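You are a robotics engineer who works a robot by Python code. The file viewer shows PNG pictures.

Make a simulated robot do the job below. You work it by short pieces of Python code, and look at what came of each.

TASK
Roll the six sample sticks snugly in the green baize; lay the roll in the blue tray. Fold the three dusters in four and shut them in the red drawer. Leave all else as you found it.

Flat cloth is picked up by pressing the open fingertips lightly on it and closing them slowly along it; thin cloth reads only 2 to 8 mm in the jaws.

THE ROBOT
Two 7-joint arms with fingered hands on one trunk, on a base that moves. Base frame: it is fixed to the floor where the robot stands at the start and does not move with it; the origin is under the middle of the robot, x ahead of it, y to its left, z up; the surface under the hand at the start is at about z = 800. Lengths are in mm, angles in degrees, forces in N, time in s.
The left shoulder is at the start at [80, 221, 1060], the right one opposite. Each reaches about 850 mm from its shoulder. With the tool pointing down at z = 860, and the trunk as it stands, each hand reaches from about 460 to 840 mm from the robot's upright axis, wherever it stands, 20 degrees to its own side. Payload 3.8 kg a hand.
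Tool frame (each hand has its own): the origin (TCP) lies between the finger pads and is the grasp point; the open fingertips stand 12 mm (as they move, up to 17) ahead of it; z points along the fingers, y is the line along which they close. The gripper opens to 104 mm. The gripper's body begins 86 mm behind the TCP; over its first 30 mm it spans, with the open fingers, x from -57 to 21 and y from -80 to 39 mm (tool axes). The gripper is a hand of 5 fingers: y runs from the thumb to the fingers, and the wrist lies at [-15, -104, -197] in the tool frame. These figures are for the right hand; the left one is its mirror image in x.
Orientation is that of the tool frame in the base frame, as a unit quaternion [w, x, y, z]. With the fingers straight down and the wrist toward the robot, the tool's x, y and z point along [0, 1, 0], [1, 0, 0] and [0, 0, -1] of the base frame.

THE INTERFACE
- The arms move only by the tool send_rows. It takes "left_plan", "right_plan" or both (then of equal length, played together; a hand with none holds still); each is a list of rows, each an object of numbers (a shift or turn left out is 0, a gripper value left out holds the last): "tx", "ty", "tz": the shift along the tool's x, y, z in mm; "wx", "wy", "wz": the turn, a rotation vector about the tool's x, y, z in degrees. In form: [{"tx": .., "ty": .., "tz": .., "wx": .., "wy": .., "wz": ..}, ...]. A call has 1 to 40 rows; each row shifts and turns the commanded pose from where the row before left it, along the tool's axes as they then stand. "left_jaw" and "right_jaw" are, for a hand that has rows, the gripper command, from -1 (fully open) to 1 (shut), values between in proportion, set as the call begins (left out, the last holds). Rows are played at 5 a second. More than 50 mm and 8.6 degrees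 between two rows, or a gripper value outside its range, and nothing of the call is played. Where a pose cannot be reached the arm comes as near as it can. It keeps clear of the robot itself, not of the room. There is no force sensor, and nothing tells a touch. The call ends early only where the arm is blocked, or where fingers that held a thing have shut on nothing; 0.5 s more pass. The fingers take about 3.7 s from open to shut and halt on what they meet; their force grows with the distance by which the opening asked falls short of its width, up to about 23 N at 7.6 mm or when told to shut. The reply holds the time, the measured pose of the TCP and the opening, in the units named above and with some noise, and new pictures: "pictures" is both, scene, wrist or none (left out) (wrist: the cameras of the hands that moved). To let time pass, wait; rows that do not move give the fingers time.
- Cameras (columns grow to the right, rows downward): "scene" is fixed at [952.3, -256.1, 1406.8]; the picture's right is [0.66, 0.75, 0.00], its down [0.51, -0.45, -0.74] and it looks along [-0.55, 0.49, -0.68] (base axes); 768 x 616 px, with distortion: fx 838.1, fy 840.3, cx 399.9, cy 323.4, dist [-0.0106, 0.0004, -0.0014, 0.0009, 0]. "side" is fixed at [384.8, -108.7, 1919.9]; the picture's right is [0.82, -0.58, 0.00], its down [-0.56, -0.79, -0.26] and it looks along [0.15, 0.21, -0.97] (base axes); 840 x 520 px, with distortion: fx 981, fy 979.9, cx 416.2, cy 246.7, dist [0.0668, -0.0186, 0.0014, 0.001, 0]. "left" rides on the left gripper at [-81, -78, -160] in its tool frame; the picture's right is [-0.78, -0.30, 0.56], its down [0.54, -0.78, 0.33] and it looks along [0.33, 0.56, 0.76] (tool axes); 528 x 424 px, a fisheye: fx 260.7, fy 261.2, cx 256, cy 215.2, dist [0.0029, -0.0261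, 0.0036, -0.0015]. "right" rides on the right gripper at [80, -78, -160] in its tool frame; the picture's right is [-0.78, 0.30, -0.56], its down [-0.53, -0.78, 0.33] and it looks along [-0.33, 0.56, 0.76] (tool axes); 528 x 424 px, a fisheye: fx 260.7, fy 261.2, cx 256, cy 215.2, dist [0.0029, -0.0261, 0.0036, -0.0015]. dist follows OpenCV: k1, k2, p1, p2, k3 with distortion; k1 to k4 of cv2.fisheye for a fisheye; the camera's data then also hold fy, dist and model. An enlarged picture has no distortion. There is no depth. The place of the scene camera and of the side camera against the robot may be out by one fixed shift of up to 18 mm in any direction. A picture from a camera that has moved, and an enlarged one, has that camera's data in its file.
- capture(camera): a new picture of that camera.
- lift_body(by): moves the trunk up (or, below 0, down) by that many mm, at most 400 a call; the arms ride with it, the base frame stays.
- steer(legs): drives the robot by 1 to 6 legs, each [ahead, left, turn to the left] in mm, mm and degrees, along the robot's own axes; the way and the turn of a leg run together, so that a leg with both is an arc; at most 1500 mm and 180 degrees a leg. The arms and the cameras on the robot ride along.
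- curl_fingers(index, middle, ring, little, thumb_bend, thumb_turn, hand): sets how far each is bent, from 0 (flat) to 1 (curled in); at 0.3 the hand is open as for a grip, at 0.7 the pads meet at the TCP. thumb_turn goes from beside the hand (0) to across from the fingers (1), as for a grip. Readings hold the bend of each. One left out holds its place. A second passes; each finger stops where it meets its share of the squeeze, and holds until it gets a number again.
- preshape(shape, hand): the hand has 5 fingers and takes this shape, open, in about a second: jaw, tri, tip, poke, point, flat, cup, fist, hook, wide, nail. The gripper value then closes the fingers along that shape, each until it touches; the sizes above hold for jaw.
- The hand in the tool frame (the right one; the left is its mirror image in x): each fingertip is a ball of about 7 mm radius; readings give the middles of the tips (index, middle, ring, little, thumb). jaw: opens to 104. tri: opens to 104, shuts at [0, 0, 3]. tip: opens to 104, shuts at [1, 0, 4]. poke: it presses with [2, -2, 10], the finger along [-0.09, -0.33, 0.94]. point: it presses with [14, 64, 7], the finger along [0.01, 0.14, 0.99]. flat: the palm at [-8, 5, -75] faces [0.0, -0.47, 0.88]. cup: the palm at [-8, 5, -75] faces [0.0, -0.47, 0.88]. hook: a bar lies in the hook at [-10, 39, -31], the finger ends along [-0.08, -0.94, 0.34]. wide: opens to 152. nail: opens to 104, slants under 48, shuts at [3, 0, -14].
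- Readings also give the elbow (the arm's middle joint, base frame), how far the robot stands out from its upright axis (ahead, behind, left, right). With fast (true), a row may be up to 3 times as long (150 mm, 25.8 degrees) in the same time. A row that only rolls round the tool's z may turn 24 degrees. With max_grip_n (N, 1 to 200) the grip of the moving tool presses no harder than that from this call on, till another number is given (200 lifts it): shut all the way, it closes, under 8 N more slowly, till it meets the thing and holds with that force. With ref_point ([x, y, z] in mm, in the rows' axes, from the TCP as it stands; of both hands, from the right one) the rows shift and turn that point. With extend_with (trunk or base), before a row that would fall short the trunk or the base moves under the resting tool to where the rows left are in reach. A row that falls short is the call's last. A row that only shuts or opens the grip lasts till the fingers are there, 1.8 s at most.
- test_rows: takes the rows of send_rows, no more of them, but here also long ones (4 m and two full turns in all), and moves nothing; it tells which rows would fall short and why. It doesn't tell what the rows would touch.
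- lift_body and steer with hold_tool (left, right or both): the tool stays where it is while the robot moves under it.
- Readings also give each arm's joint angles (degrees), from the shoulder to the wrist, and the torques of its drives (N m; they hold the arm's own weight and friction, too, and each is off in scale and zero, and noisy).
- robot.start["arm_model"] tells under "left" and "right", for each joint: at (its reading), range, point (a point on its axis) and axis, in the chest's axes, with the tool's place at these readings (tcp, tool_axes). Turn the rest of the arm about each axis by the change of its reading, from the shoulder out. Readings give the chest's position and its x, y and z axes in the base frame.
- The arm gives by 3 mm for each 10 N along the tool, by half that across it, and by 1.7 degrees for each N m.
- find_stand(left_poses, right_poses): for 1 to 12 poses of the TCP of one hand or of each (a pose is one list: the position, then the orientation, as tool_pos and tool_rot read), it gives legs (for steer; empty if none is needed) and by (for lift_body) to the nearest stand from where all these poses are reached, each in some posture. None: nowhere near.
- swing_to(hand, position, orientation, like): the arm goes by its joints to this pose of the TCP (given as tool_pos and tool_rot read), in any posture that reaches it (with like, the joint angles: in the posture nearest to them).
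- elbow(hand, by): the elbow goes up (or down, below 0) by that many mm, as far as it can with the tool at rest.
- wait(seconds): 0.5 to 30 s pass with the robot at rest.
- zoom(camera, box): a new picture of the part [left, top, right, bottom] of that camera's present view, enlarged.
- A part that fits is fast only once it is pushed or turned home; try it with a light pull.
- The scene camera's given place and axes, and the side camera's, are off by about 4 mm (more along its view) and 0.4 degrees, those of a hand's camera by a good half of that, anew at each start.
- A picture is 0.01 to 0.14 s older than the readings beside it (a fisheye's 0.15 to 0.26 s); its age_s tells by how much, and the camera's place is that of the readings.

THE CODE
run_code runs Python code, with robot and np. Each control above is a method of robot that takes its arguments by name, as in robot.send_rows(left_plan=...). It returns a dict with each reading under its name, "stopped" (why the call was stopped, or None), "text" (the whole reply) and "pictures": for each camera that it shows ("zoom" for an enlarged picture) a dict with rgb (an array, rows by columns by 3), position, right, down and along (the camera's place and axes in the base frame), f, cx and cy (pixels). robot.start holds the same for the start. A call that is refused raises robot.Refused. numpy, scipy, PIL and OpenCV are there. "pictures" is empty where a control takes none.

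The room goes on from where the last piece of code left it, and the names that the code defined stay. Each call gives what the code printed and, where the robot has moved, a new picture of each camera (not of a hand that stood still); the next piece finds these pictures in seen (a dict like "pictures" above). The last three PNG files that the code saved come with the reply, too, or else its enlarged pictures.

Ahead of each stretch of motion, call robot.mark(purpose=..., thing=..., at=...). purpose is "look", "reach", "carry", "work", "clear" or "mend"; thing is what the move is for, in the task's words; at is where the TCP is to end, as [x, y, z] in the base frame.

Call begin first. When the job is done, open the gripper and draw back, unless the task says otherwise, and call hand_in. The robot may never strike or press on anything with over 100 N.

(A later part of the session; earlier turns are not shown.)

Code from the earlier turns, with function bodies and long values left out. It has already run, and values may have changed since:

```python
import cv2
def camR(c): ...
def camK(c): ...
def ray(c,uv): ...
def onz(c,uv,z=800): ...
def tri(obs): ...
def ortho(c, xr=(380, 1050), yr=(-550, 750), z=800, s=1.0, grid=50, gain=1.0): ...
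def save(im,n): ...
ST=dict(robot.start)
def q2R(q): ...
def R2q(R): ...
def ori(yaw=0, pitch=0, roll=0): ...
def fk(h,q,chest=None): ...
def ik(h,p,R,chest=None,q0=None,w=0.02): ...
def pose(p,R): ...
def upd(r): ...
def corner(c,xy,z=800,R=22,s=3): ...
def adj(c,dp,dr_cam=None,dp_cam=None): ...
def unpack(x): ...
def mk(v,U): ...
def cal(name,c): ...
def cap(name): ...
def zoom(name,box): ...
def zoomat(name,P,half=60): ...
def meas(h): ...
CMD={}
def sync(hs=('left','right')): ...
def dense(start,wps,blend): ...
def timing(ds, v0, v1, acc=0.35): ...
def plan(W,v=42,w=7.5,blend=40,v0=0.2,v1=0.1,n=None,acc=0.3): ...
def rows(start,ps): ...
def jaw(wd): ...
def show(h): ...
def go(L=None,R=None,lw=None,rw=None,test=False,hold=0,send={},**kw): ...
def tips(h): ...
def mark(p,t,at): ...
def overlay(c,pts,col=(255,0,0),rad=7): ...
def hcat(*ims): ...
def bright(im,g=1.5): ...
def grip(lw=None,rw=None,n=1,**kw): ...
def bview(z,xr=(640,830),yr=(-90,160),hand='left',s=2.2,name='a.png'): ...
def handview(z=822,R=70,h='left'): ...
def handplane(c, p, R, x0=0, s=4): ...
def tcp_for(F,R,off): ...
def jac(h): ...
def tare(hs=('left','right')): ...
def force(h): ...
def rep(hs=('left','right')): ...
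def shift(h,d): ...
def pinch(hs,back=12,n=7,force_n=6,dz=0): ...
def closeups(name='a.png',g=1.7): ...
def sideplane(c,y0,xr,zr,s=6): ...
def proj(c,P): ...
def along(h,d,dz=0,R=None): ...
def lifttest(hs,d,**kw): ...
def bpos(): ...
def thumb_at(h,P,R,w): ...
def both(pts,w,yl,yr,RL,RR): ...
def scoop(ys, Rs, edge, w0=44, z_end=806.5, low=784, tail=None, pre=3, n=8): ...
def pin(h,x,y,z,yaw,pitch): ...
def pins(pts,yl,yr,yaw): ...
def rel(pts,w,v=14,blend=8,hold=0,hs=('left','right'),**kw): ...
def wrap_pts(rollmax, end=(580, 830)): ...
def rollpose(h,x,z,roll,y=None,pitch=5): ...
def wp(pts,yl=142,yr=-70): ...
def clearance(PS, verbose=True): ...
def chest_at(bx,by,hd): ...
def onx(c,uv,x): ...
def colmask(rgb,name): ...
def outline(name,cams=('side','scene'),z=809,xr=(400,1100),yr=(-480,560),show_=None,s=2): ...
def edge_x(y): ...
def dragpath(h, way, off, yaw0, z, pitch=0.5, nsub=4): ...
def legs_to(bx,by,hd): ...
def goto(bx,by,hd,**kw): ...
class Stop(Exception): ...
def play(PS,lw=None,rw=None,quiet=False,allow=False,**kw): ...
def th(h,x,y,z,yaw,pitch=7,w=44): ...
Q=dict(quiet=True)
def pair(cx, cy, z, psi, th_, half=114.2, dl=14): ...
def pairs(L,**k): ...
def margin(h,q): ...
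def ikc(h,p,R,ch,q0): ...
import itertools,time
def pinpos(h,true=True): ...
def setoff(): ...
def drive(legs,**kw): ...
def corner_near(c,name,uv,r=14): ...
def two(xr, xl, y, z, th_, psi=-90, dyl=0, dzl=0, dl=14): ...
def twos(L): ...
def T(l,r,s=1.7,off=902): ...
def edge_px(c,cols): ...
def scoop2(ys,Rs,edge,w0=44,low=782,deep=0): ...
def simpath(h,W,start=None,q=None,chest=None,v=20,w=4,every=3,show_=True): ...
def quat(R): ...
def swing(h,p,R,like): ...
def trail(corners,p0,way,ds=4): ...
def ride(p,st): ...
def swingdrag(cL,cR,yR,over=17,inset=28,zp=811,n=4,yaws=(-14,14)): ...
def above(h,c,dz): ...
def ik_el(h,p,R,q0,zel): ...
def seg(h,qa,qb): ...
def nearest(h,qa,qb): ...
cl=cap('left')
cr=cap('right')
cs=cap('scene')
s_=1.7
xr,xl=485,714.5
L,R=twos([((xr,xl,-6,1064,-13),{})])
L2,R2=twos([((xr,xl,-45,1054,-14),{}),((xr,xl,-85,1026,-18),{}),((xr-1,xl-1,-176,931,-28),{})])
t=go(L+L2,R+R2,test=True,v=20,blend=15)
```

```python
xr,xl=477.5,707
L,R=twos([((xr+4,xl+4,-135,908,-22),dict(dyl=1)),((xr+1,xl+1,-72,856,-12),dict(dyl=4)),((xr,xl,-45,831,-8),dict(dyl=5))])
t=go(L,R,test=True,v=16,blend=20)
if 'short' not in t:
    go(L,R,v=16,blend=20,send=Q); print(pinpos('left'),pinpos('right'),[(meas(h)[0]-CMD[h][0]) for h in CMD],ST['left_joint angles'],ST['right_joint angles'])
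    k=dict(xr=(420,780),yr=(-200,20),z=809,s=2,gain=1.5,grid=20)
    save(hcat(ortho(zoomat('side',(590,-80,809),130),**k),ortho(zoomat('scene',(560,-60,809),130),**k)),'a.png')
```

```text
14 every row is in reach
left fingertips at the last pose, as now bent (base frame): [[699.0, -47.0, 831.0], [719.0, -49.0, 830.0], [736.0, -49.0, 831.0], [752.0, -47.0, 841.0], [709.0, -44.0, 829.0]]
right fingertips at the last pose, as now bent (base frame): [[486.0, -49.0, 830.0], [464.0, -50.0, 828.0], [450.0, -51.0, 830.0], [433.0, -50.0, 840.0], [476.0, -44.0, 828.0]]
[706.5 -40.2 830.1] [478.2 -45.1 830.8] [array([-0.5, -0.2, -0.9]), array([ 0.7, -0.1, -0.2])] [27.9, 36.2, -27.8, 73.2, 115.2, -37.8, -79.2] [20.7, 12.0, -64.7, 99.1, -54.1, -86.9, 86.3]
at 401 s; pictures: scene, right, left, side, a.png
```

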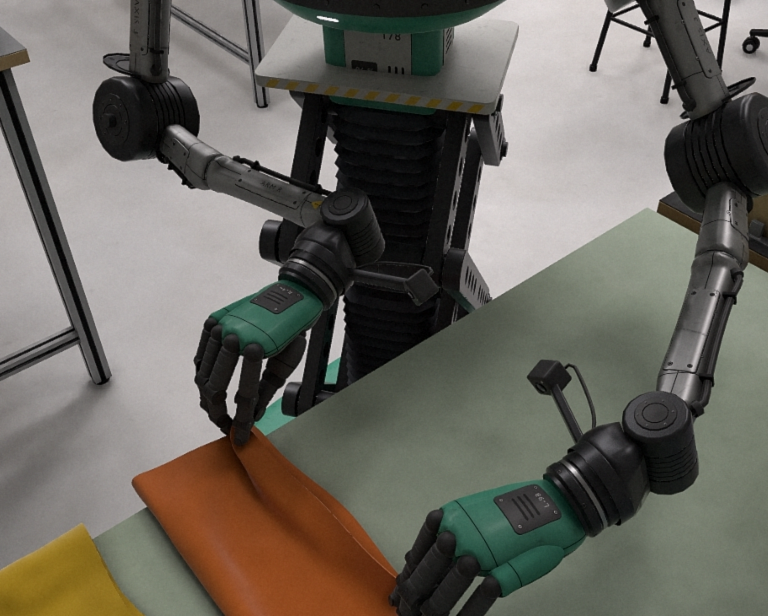

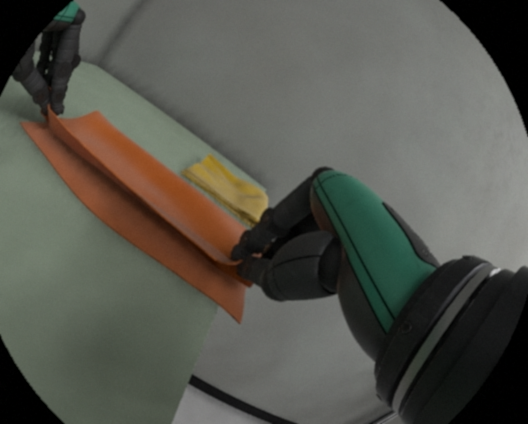

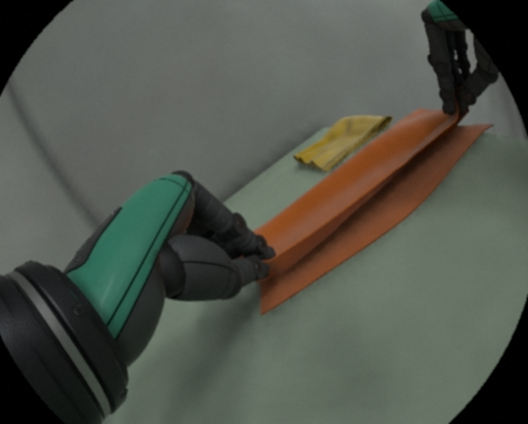

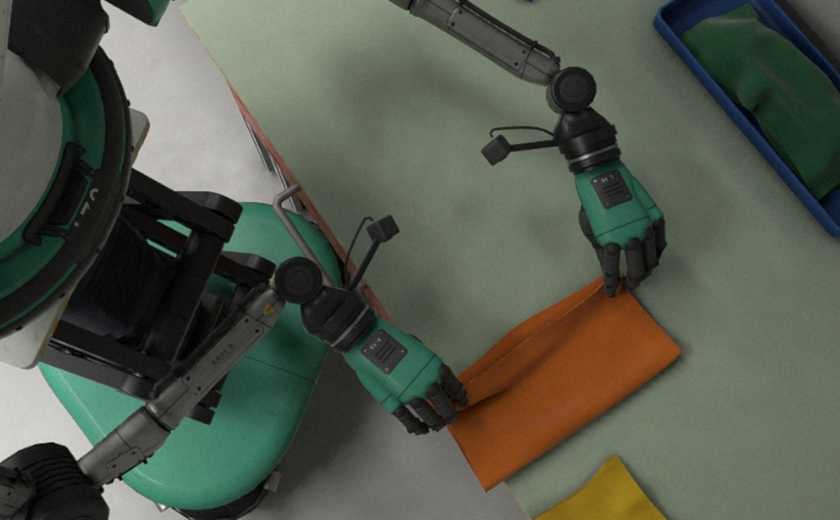

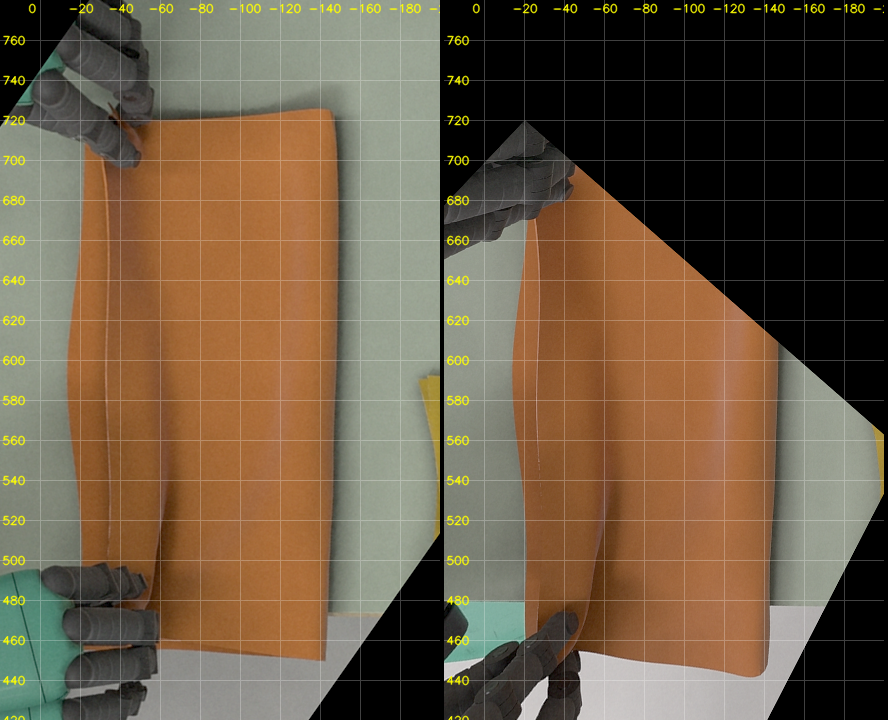

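```python
go([shift('left',(0,4,-1))],[shift('right',(1,4,-1))],v=8,send=Q)
mark('clear','orange duster',CMD['right'][0]+[0,65,45])
W={h:[shift(h,d) for d in[(0,6,3),(0,24,9),(0,48,19),(0,62,45)]] for h in CMD}
t=go(W['left'],W['right'],test=True,v=14,blend=8)
PS=plan(W,v=14,blend=8)
for h in PS: PS[h]=[CMD[h]]+PS[h]
if 'short' not in t:
    play(PS,44,44,quiet=True)
    save(hcat(ortho(zoomat('side',(590,-80,809),130),**k),ortho(zoomat('scene',(560,-60,809),130),**k)),'a.png')
    ye=-82
    Ra=[th('right',440,-20,880,-45,15),th('right',425,-70,865,-5,14),th('right',428,ye,825,0,36),th('right',440,ye,788,0,45)]
    simpath('right',Ra,every=5)
```

```text
9 every row is in reach
left fingertips at the last pose, as now bent (base frame): [[699.0, 19.0, 875.0], [719.0, 17.0, 874.0], [736.0, 17.0, 875.0], [752.0, 19.0, 885.0], [709.0, 22.0, 873.0]]
right fingertips at the last pose, as now bent (base frame): [[487.0, 17.0, 874.0], [465.0, 16.0, 872.0], [451.0, 14.0, 874.0], [434.0, 16.0, 885.0], [477.0, 22.0, 872.0]]
0 [477.3  18.9 875.8] [ 18.7   8.2 -69.3 106.9 -58.  -95.6  79.1] 0.0 [ 94.9 120.  921.9]
5 [468.6 -10.8 881.8] [ 20.7  19.3 -61.2 119.5 -34.7 -84.8  65.4] 0.0 [ 53.5  78.  934.4]
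10 [459.6 -42.3 886.4] [ 25.9  29.6 -51.  123.2  -2.2 -74.7  49.3] 0.0 [ 22.7  30.8 963. ]
15 [456.  -58.7 879.9] [ 30.6  40.7 -49.7 120.2  21.7 -55.7  31.5] 0.0 [-13.6  -2.8 999.4]
20 [452.9 -73.6 870.2] [ 38.6  47.2 -54.  111.5  53.2 -40.9   1.1] 0.0 [ -25.8  -28.9 1034. ]
25 [450.8 -82.7 844.3] [ 25.   48.1 -47.8 103.2  97.3 -17.2 -53.4] 0.0 [ -54.     3.7 1012.4]
29 [458.8 -83.8 808.5] [  9.6  30.  -27.7  90.8 117.4 -30.6 -92.9] 0.0 [-22.3  78.6 947.2]
at 406 s; pictures: scene, right, left, side, a.png
```

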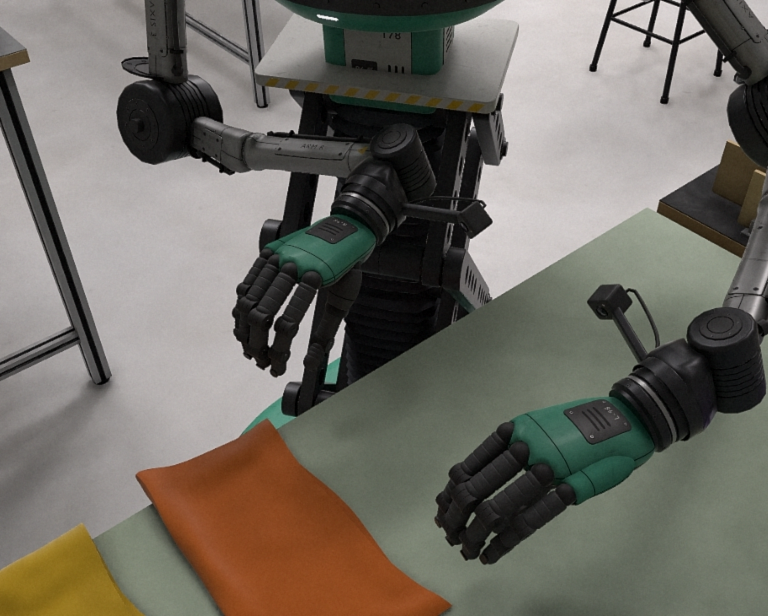

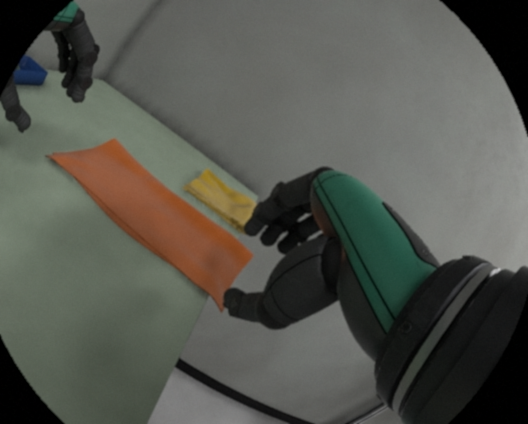

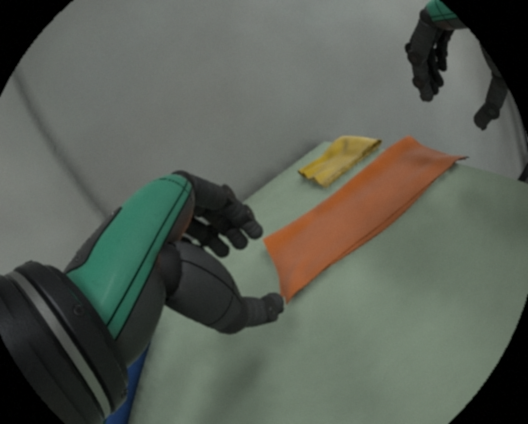

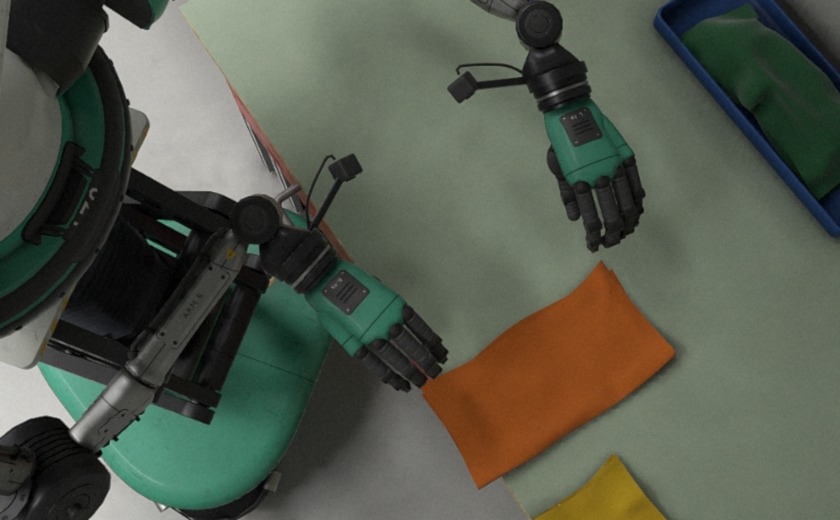

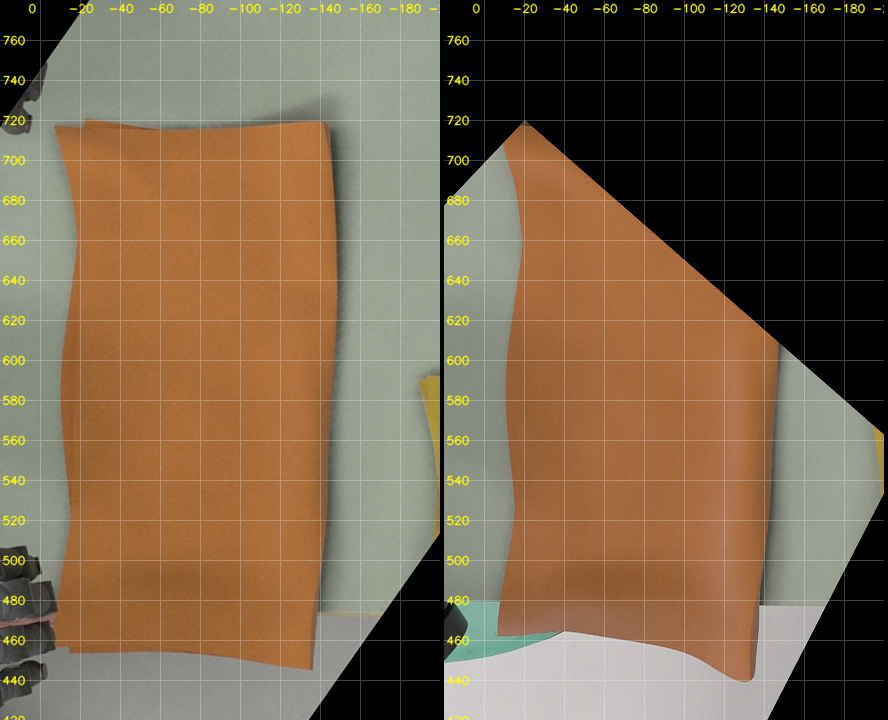

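```python
ye=-72
Ra=[th('right',440,-10,880,-45,15),th('right',422,-60,865,-5,14),th('right',424,ye,825,0,34),th('right',433,ye,786,0,45)]
La=[th('left',740,120,880,-88,30),th('left',770,210,890,-65,22),th('left',800,280,895,-45,15),th('left',822,318,890,-30,10)]
clearance(plan({'left':La,'right':Ra},blend=15)); print(simpath('left',La,show_=False))
t=go(La,Ra,test=True,blend=15)
if 'short' not in t:
    mark('reach','orange duster (end of the strip)',Ra[-1][0])
    go(La,Ra,v=32,blend=15,send=Q); print(tips('right')[[0,4]],ST['right_joint angles'],ST['left_joint angles'],ST['left_elbow'])
    cl=cap('left')
    save(hcat(bright(zoom('right',[120,130,340,350])['rgb'],1.5),ortho(cl,xr=(760,1090),yr=(240,600),z=808,s=1.7,grid=20,gain=1.5)),'a.png')
```

```text
{'left': array([127., 116.,  92., 153., 130.,  25.,  90.]), 'right': array([127., 132.,  91.,  87.,  63.,  26.,  33.]), 'between': 162}
(array([-25.8, 144.1, -33.7, 124.1, 162. ,  34.3,  -5.8]), 0.10498876899606079, np.float64(2.0000000000000284))
18 every row is in reach
left fingertips at the last pose, as now bent (base frame): [[870.0, 280.0, 898.0], [878.0, 294.0, 898.0], [886.0, 308.0, 902.0], [894.0, 321.0, 914.0], [822.0, 314.0, 889.0]]
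right fingertips at the last pose, as now bent (base frame): [[475.0, -68.0, 824.0], [475.0, -85.0, 825.0], [473.0, -101.0, 827.0], [466.0, -116.0, 837.0], [432.0, -74.0, 783.0]]
[[475.2 -67.8 824.3]
 [433.  -73.1 783.8]] [9.4, 34.1, -31.6, 93.5, 123.8, -26.6, -96.2] [-23.9, 142.6, -33.8, 124.4, 163.9, 33.6, -9.3] [655.1, 446.8, 1386.1]
at 411 s; pictures: scene, right, left, side, a.png
```

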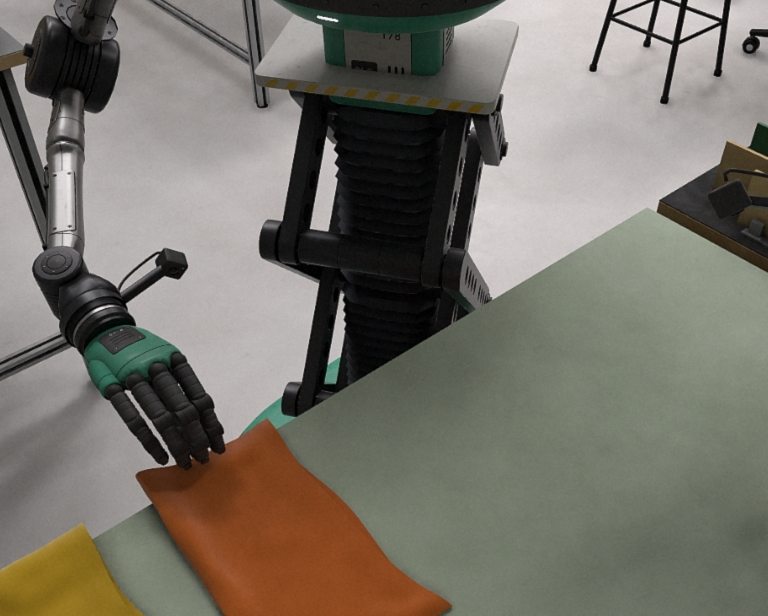

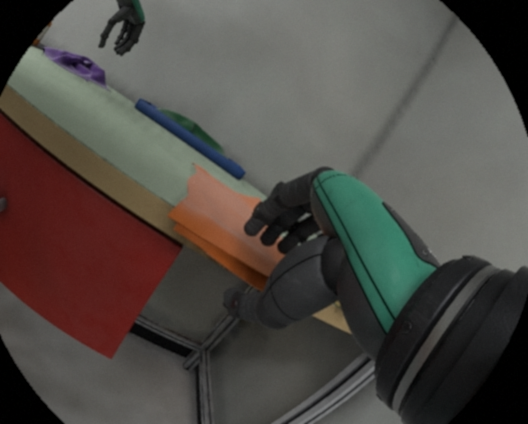

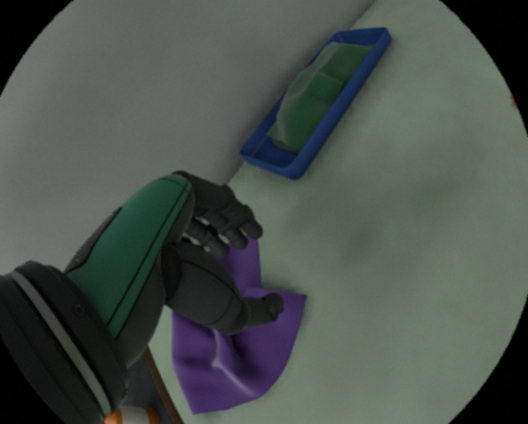

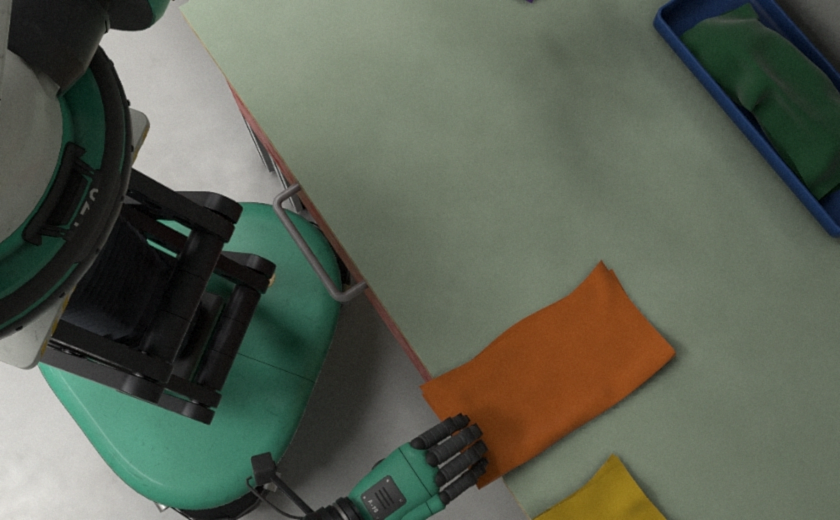

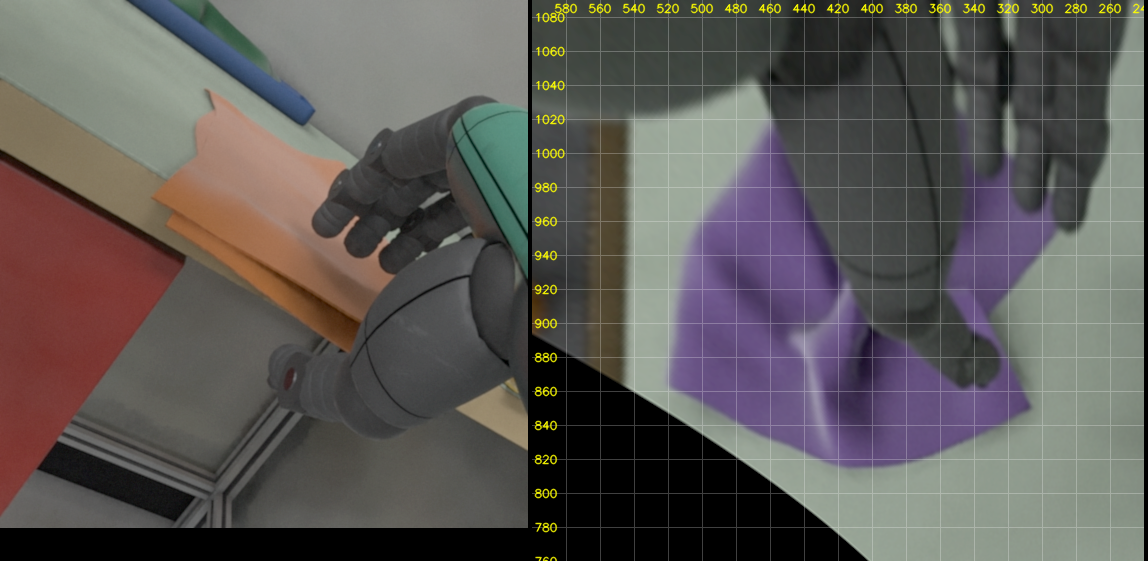

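```python
z=zoom('right',[120,130,340,350])
for uv in[(167,223),(250,282),(300,318),(345,348)]: print(onx(z,uv,454),onx(z,uv,458))
cr=cap('right')
for uv in edge_px(cr,[90,120,150]): print(onx(cr,uv,478),end=' ')
```

```text
[454.  -12.  797.8] [458.  -12.5 796.2]
[454.  -48.2 794.2] [458.  -49.5 792.6]
[454.  -72.8 791.7] [458.  -74.7 790. ]
[454.  -96.2 790.1] [458.  -98.7 788.3]
[478.   77.2 803.3] [478.   46.2 803.5] [478.   17.1 803.1]
at 411 s; pictures: 1004_zoom.png
```

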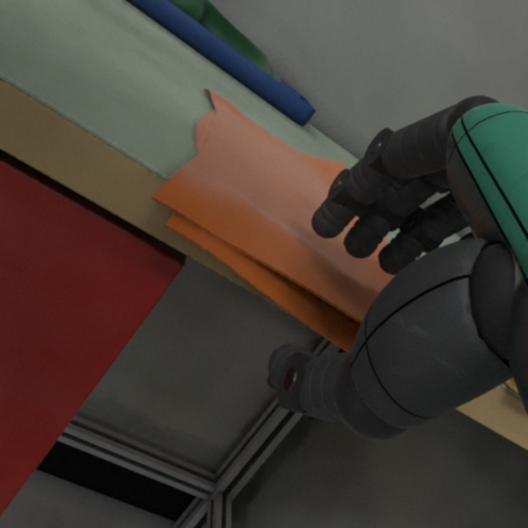

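```python
mark('work','orange duster (second fold)',(420,-72,936))
go(None,[th('right',448,ye,781.5,0,45)],v=10,send=Q)
scoop({'right':ye},{'right':ori(0,45)},{'right':476},low=782,pre=2); print(pinpos('right'),ST['right_width'])
z1=zoom('right',[150,170,310,330])
yp=-73
W=[pin('right',468,yp,850,0,40),pin('right',446,yp,898,0,28),pin('right',424,yp,930,0,15)]
q_,e_,m_=simpath('right',W,show_=False); print(q_,e_,m_)
go(None,W,v=18,blend=15,send=Q); print(pinpos('right'),ST['right_joint angles'])
k=dict(xr=(400,700),yr=(-200,40),z=811,s=2,gain=1.5,grid=20)
save(hcat(bright(z1['rgb'],1.5),ortho(cap('right'),**k),ortho(cap('side'),**k),ortho(cap('scene'),**k)),'a.png')
```

```text
[472.  -72.  812.9] 0.0
[ 46.3  56.9 -54.5 118.4  68.6 -42.8  -4.5] 0.04229911380653616 25.617473120717122
[423.9 -73.1 930.2] [61.3, 61.0, -71.8, 118.4, 70.9, -35.2, 0.0]
at 419 s; pictures: scene, right, side, a.png
```

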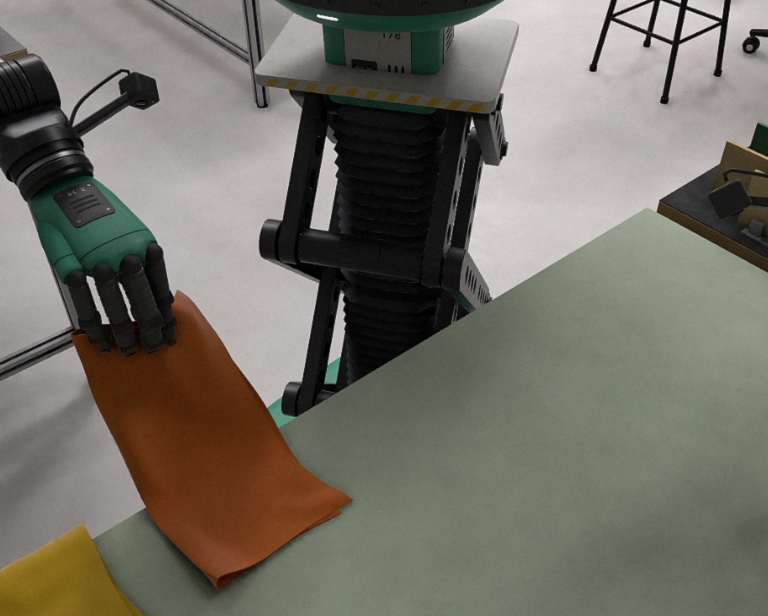

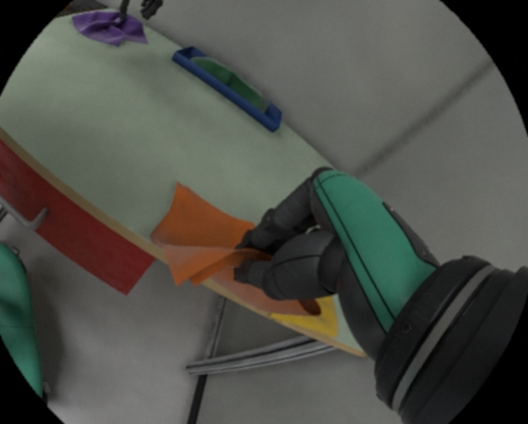

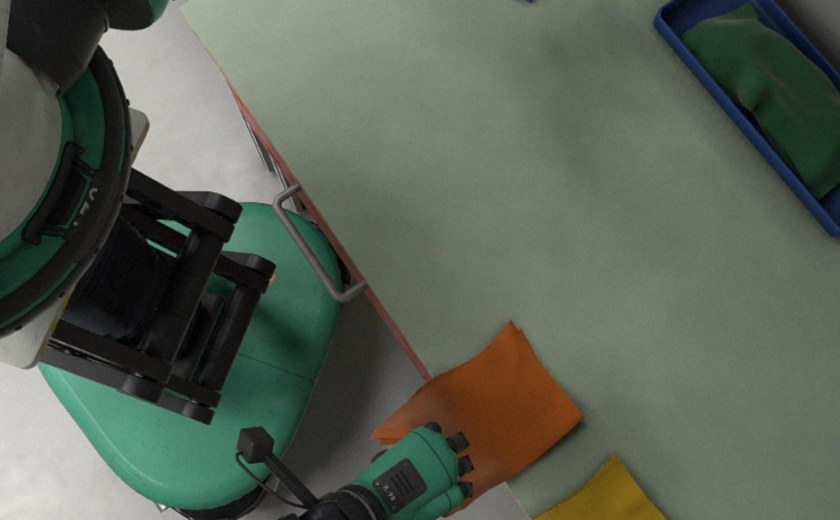

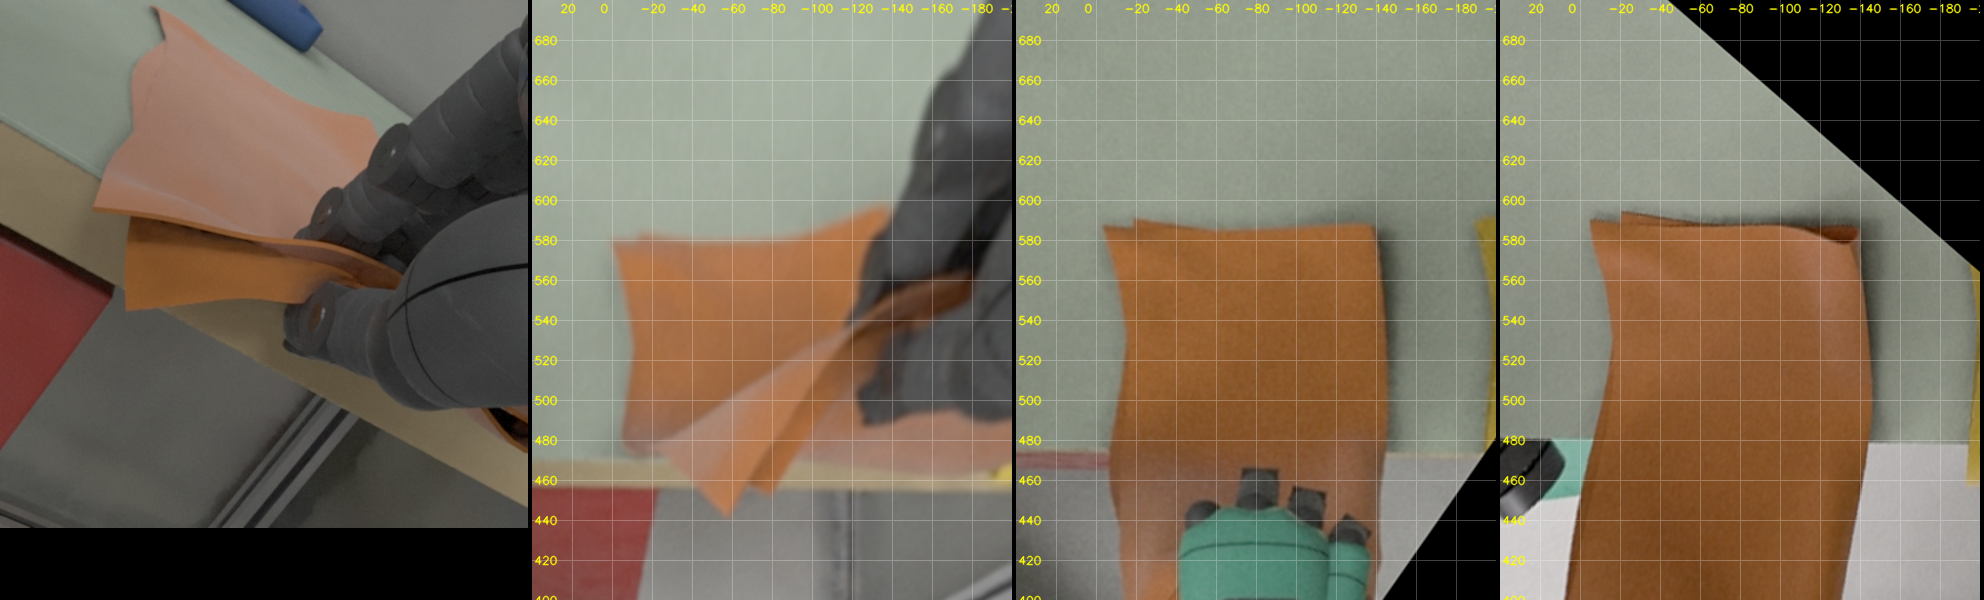

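```python
W=[pin('right',465,-73,924,0,0),pin('right',518,-72,904,0,-15),pin('right',555,-72,866,0,-27),pin('right',568,-71,834,0,-30)]
q_,e_,m_=simpath('right',W,show_=False); print(q_,e_,m_)
t=go(None,W,test=True,v=16,w=5,blend=15)
if 'short' not in t:
    go(None,W,v=16,w=5,blend=15,send=Q); print(pinpos('right'),ST['right_joint angles'])
    k=dict(xr=(420,660),yr=(-180,30),z=815,s=2.4,gain=1.5,grid=20)
    save(hcat(ortho(cap('right'),**k),ortho(cap('side'),**k),ortho(cap('scene'),**k)),'a.png')
```

```text
[ 77.1  -6.5 -84.1  36.9  74.5 -73.8 -11.8] 0.0050760519091564045 16.480844305300753
15 every row is in reach
right fingertips at the last pose, as now bent (base frame): [[572.0, -67.0, 827.0], [571.0, -84.0, 829.0], [569.0, -100.0, 834.0], [577.0, -116.0, 844.0], [560.0, -74.0, 835.0]]
[567.3 -71.7 833.9] [76.4, -6.1, -82.4, 37.5, 72.9, -74.3, -11.9]
at 423 s; pictures: scene, right, side, a.png
```

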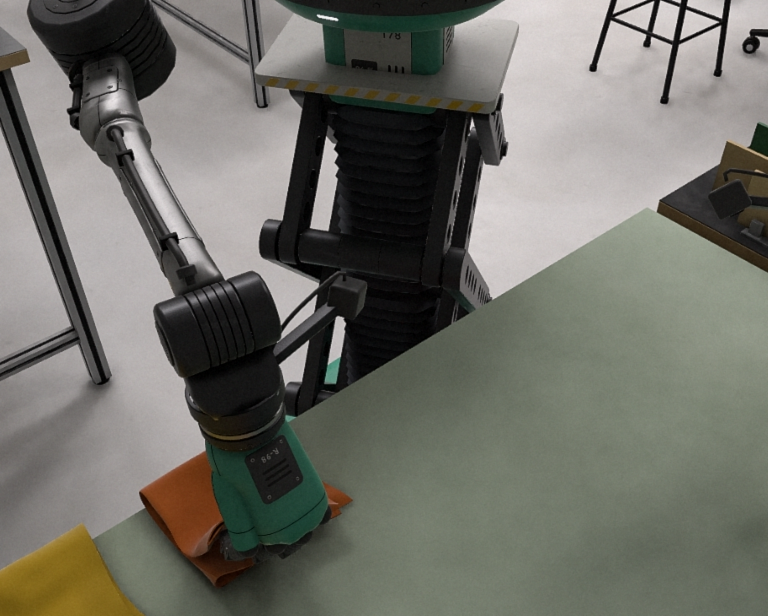

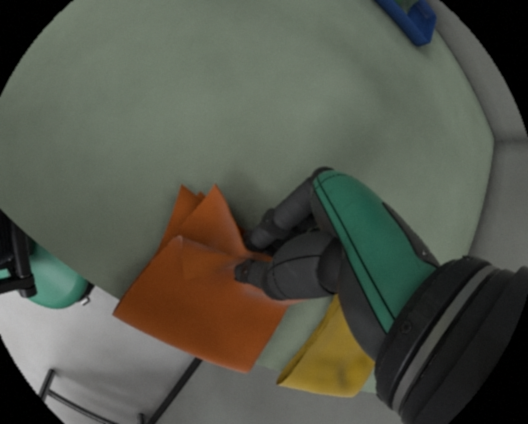

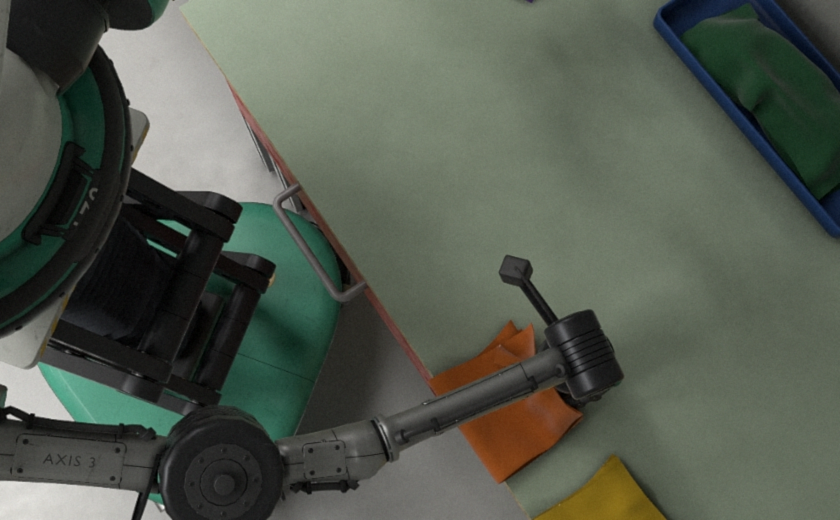

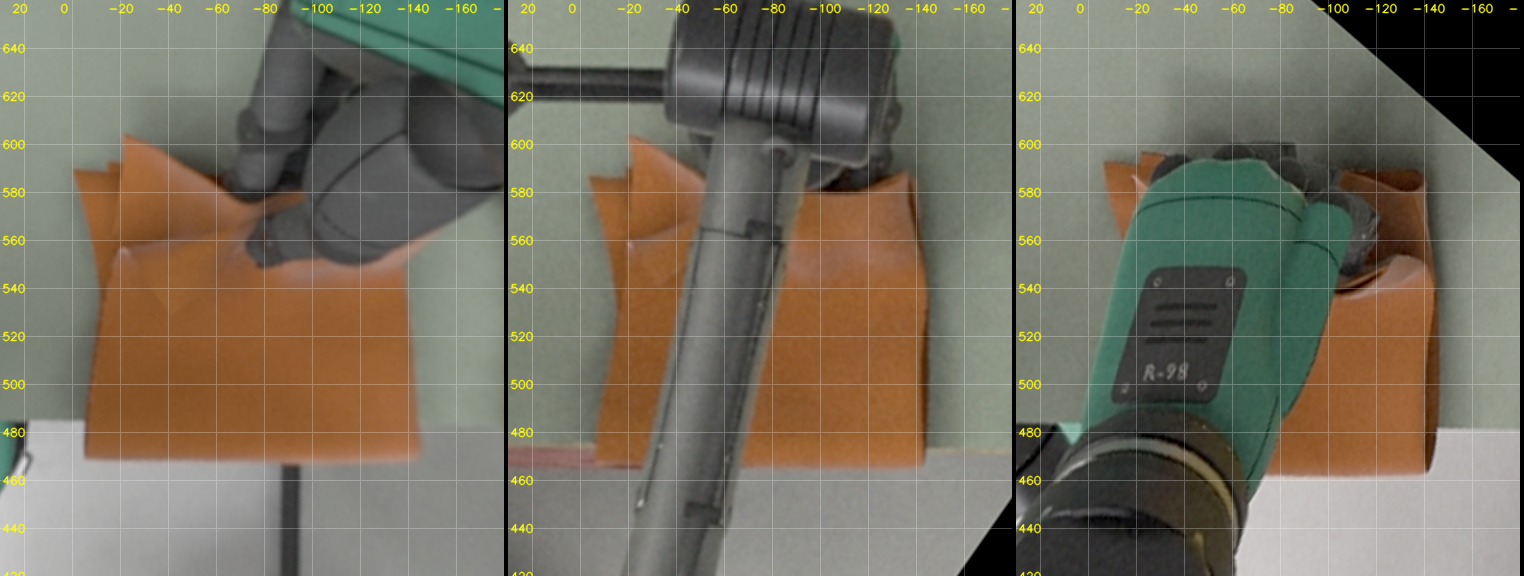

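```python
z1=zoom('right',[150,170,290,310]); z2=zoomat('side',(555,-40,830),40)
save(bright(hcat(z1['rgb'],z2['rgb']),1.7),'a.png')
```

```text
at 423 s; pictures: a.png
```

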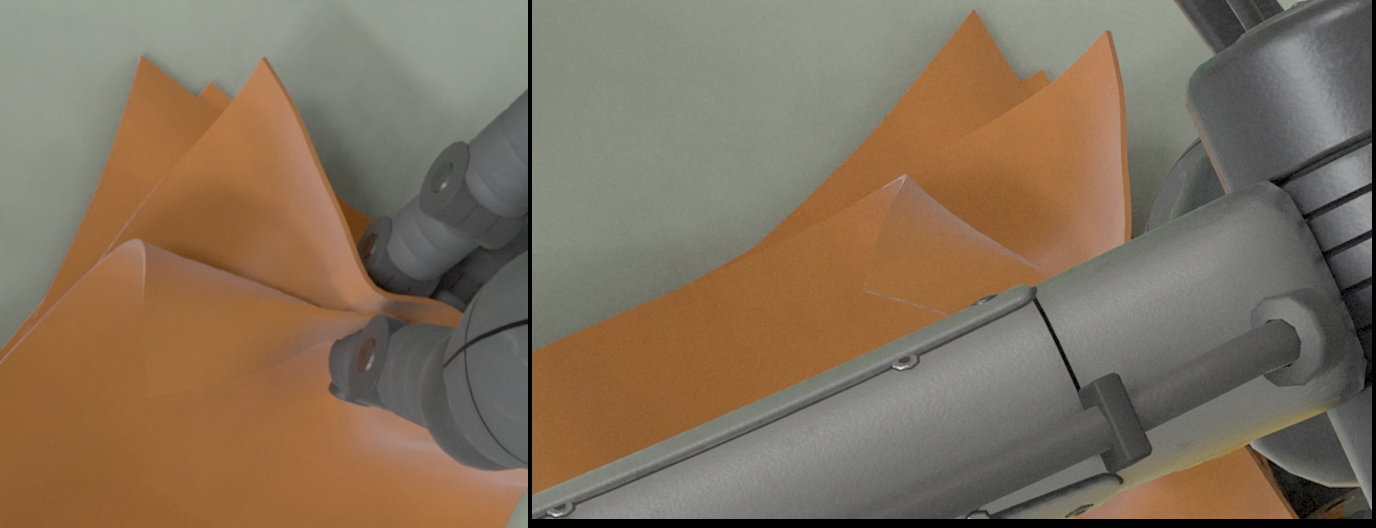

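```python
go(None,[shift('right',(-8,3,0))],v=7,send=Q)
p0=CMD['right'][0]
W=[(p0+[6,1,1],ori(0,-29)),(p0+[22,4,2],ori(0,-24)),(p0+[42,7,7],ori(0,-15)),(p0+[50,8,30],ori(-5,-8)),(p0+[20,8,66],ori(-15,0))]
t=go(None,W,test=True,v=14,blend=8)
if 'short' not in t:
    mark('clear','orange duster',W[-1][0])
    PS=plan({'right':W},v=14,blend=8); PS['right']=[CMD['right']]+PS['right']; play(PS,None,30,quiet=True)
    k=dict(xr=(420,660),yr=(-180,30),z=813,s=2.4,gain=1.5,grid=20)
    save(hcat(ortho(cap('right'),**k),ortho(zoomat('scene',(530,-70,815),100),**k),bright(zoom('right',[100,200,320,420])['rgb'],1.5)),'a.png')
```

```text
11 every row is in reach
right fingertips at the last pose, as now bent (base frame): [[588.0, -58.0, 895.0], [582.0, -74.0, 896.0], [574.0, -88.0, 900.0], [572.0, -104.0, 912.0], [574.0, -61.0, 896.0]]
at 427 s; pictures: scene, right, side, a.png
```

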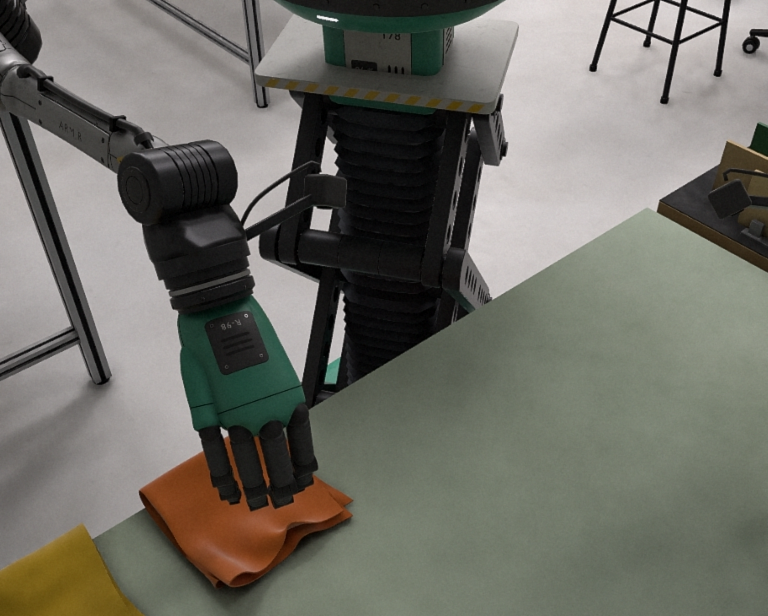

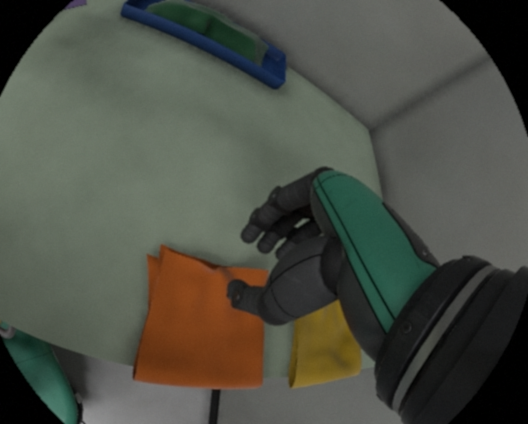

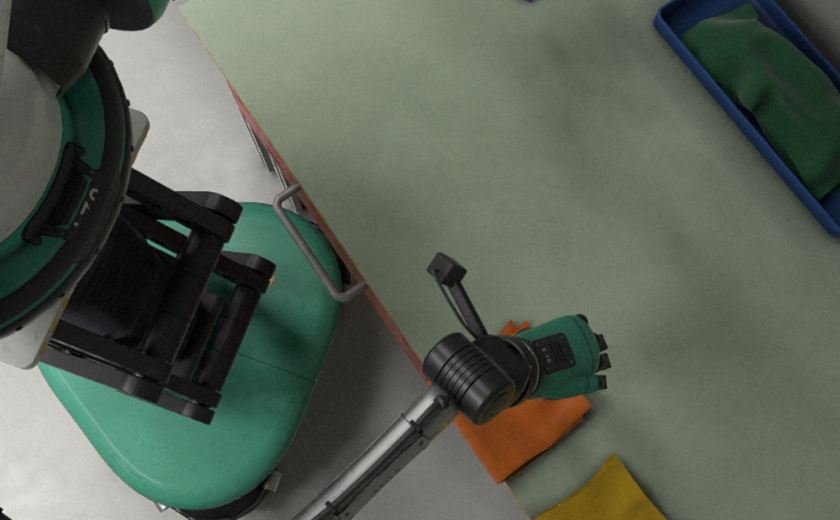

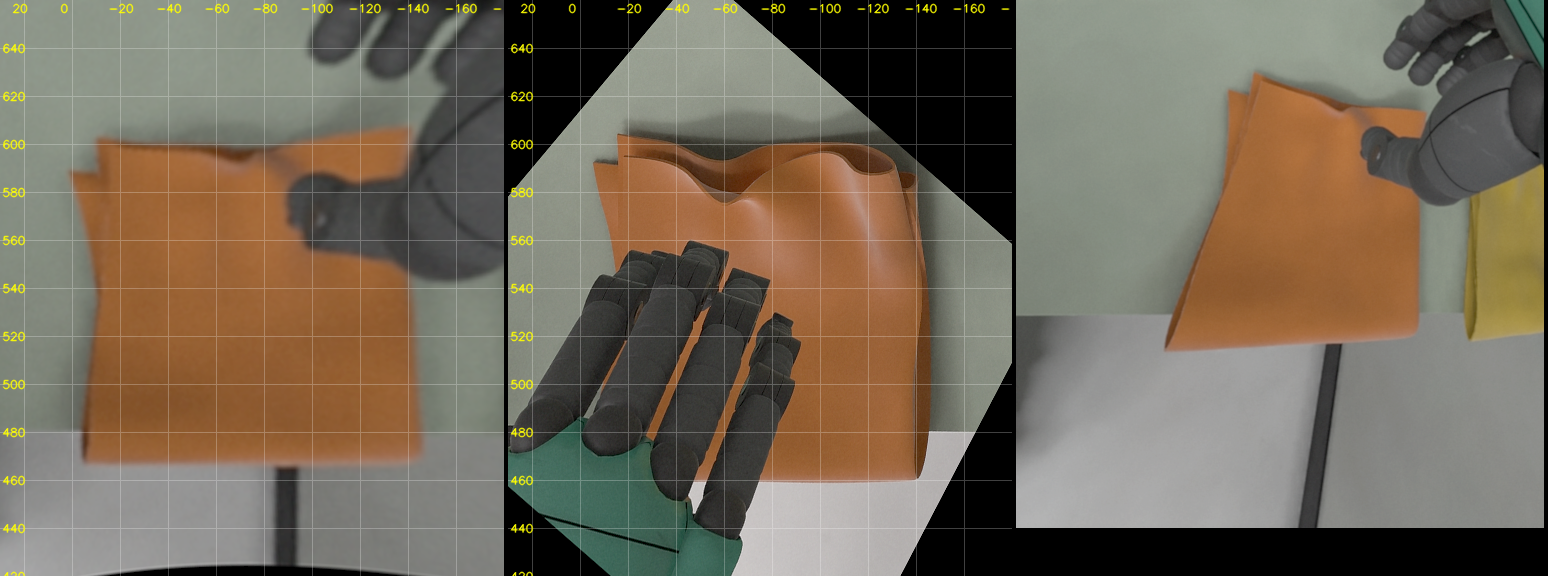

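```python
import inspect
cs=cap('side'); cc=cap('scene')
save(cs['rgb'],'a.png'); save(cc['rgb'],'b.png')
save(ortho(cs,xr=(380,1130),yr=(-480,700),z=808,s=1.0,gain=1.3),'c.png')
print({k:v for k,v in ST.items() if k not in('text','pictures')})
```

```text
{'stopped': None, 'time_s': 427.3, 'left_tool_pos': [847.4, 299.9, 896.5], 'left_tool_rot': [0.075, 0.862, 0.5, 0.043], 'left_width': 43.8, 'left_shape': 'jaw', 'left_bend': [0.53, 0.53, 0.53, 0.53, 0.54, 1.0], 'left_fingertips': [[-7.0, 28.8, 4.4], [10.3, 28.9, 4.2], [27.1, 29.4, 0.1], [42.4, 31.7, -11.5], [0.1, -30.2, 3.1]], 'left_joint angles': [-23.9, 142.6, -33.8, 124.4, 163.9, 33.6, -9.3], 'left_joint torques': [6.65, 8.4, 1.43, -2.81, -0.03, 0.91, 0.05], 'left_elbow': [655.1, 446.8, 1386.1], 'right_tool_pos': [581.1, -63.0, 900.5], 'right_tool_rot': [0.0, 0.793, 0.609, 0.002], 'right_width': 31.0, 'right_shape': 'jaw', 'right_bend': [0.58, 0.58, 0.58, 0.59, 0.58, 1.0], 'right_fingertips': [[5.8, 22.0, 3.8], [-10.9, 22.5, 4.0], [-26.4, 23.3, -0.3], [-43.0, 23.7, -12.6], [-0.2, -22.8, 2.8]], 'right_joint angles': [74.4, 21.5, -81.3, 86.6, 54.4, -55.9, 28.5], 'right_joint torques': [11.33, -1.23, 8.07, 0.38, -0.37, 0.64, -0.14], 'right_elbow': [147.0, -70.9, 1108.1], 'trunk travel left (down, up)': [-278.0, 178.0], 'robot x, y, heading': [224.2, 350.4, -55.5], 'stands out': [610.0, 360.0, 550.0, 370.0], 'chest position': [220.7, 352.1, 1206.3], 'chest axes': [[0.5658, -0.8201, -0.0853], [0.8231, 0.5679, 0.0], [0.0484, -0.0702, 0.9964]], 'arm_model': {'left': {'at': [67.76, 65.78, -17.4, 139.13, 74.56, -107.23, 53.99], 'range': [[-66.0, 170.0], [-23.0, 147.0], [-147.0, 147.0], [2.0, 144.0], [-164.0, 164.0], [-115.0, 115.0], [-172.0, 172.0]], 'point': [[39.6, 152.1, 0.2], [39.6, 221.1, 0.2], [72.9, 301.0, -13.4], [168.7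, 483.8, -22.0], [201.7, 417.9, 58.3], [227.2, 246.1, 198.3], [270.4, 245.9, 164.2]], 'axis': [[0.0, -1.0, 0.0], [0.3782, 0.0, 0.9257], [-0.3797, -0.912, 0.1551], [0.6925, -0.3914, -0.6061], [-0.1143, 0.7699, -0.6278], [-0.5023, -0.59, -0.6321], [-0.7848, 0.0041, 0.6198]], 'slides': [False, False, False, False, False, False, False], 'tcp': [378.3, 230.1, 34.1], 'tool_axes': [[0.0016, 1.0, -0.0046], [0.9673, -0.0004, 0.2538], [0.2537, -0.0048, -0.9673]]}, 'right': {'at': [58.38, 42.28, -29.77, 116.58, 40.23, -97.06, 39.42], 'range': [[-66.0, 170.0], [-23.0, 147.0], [-147.0, 147.0], [2.0, 144.0], [-164.0, 164.0], [-115.0, 115.0], [-172.0, 172.0]], 'point': [[39.6, -152.1, 0.2], [39.6, -221.1, 0.2], [94.8, -280.1, -33.8], [245.5, -406.7, -96.4], [311.8, -353.6, -28.0], [396.4, -213.2, 123.2], [439.5, -213.0, 89.0]], 'axis': [[0.0, -1.0, 0.0], [-0.5241, 0.0, -0.8516], [0.6301, -0.6728, -0.3878], [-0.2371, -0.6422, 0.7289], [0.3793, 0.6296, 0.678], [0.3966, -0.7727, 0.4956], [0.783, 0.0029, -0.622]], 'slides': [False, False, False, False, False, False, False], 'tcp': [547.0, -197.5, -41.5], 'tool_axes': [[-0.0021, 1.0, 0.0021], [0.968, 0.0015, 0.251], [0.251, 0.0025, -0.968]]}}, "left joints allow a turn about the tool's z of": [30.0, 0.0], "right joints allow a turn about the tool's z of": [110.0, -80.0], 'stopped in row 8 (right hand)': 'the held thing left the tool; the commanded pose is now the measured one', 'stopped in row 4 (right hand)': 'the held thing left the tool; the commanded pose is now the measured one'}
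at 427 s; pictures: a.png, b.png, c.png
```

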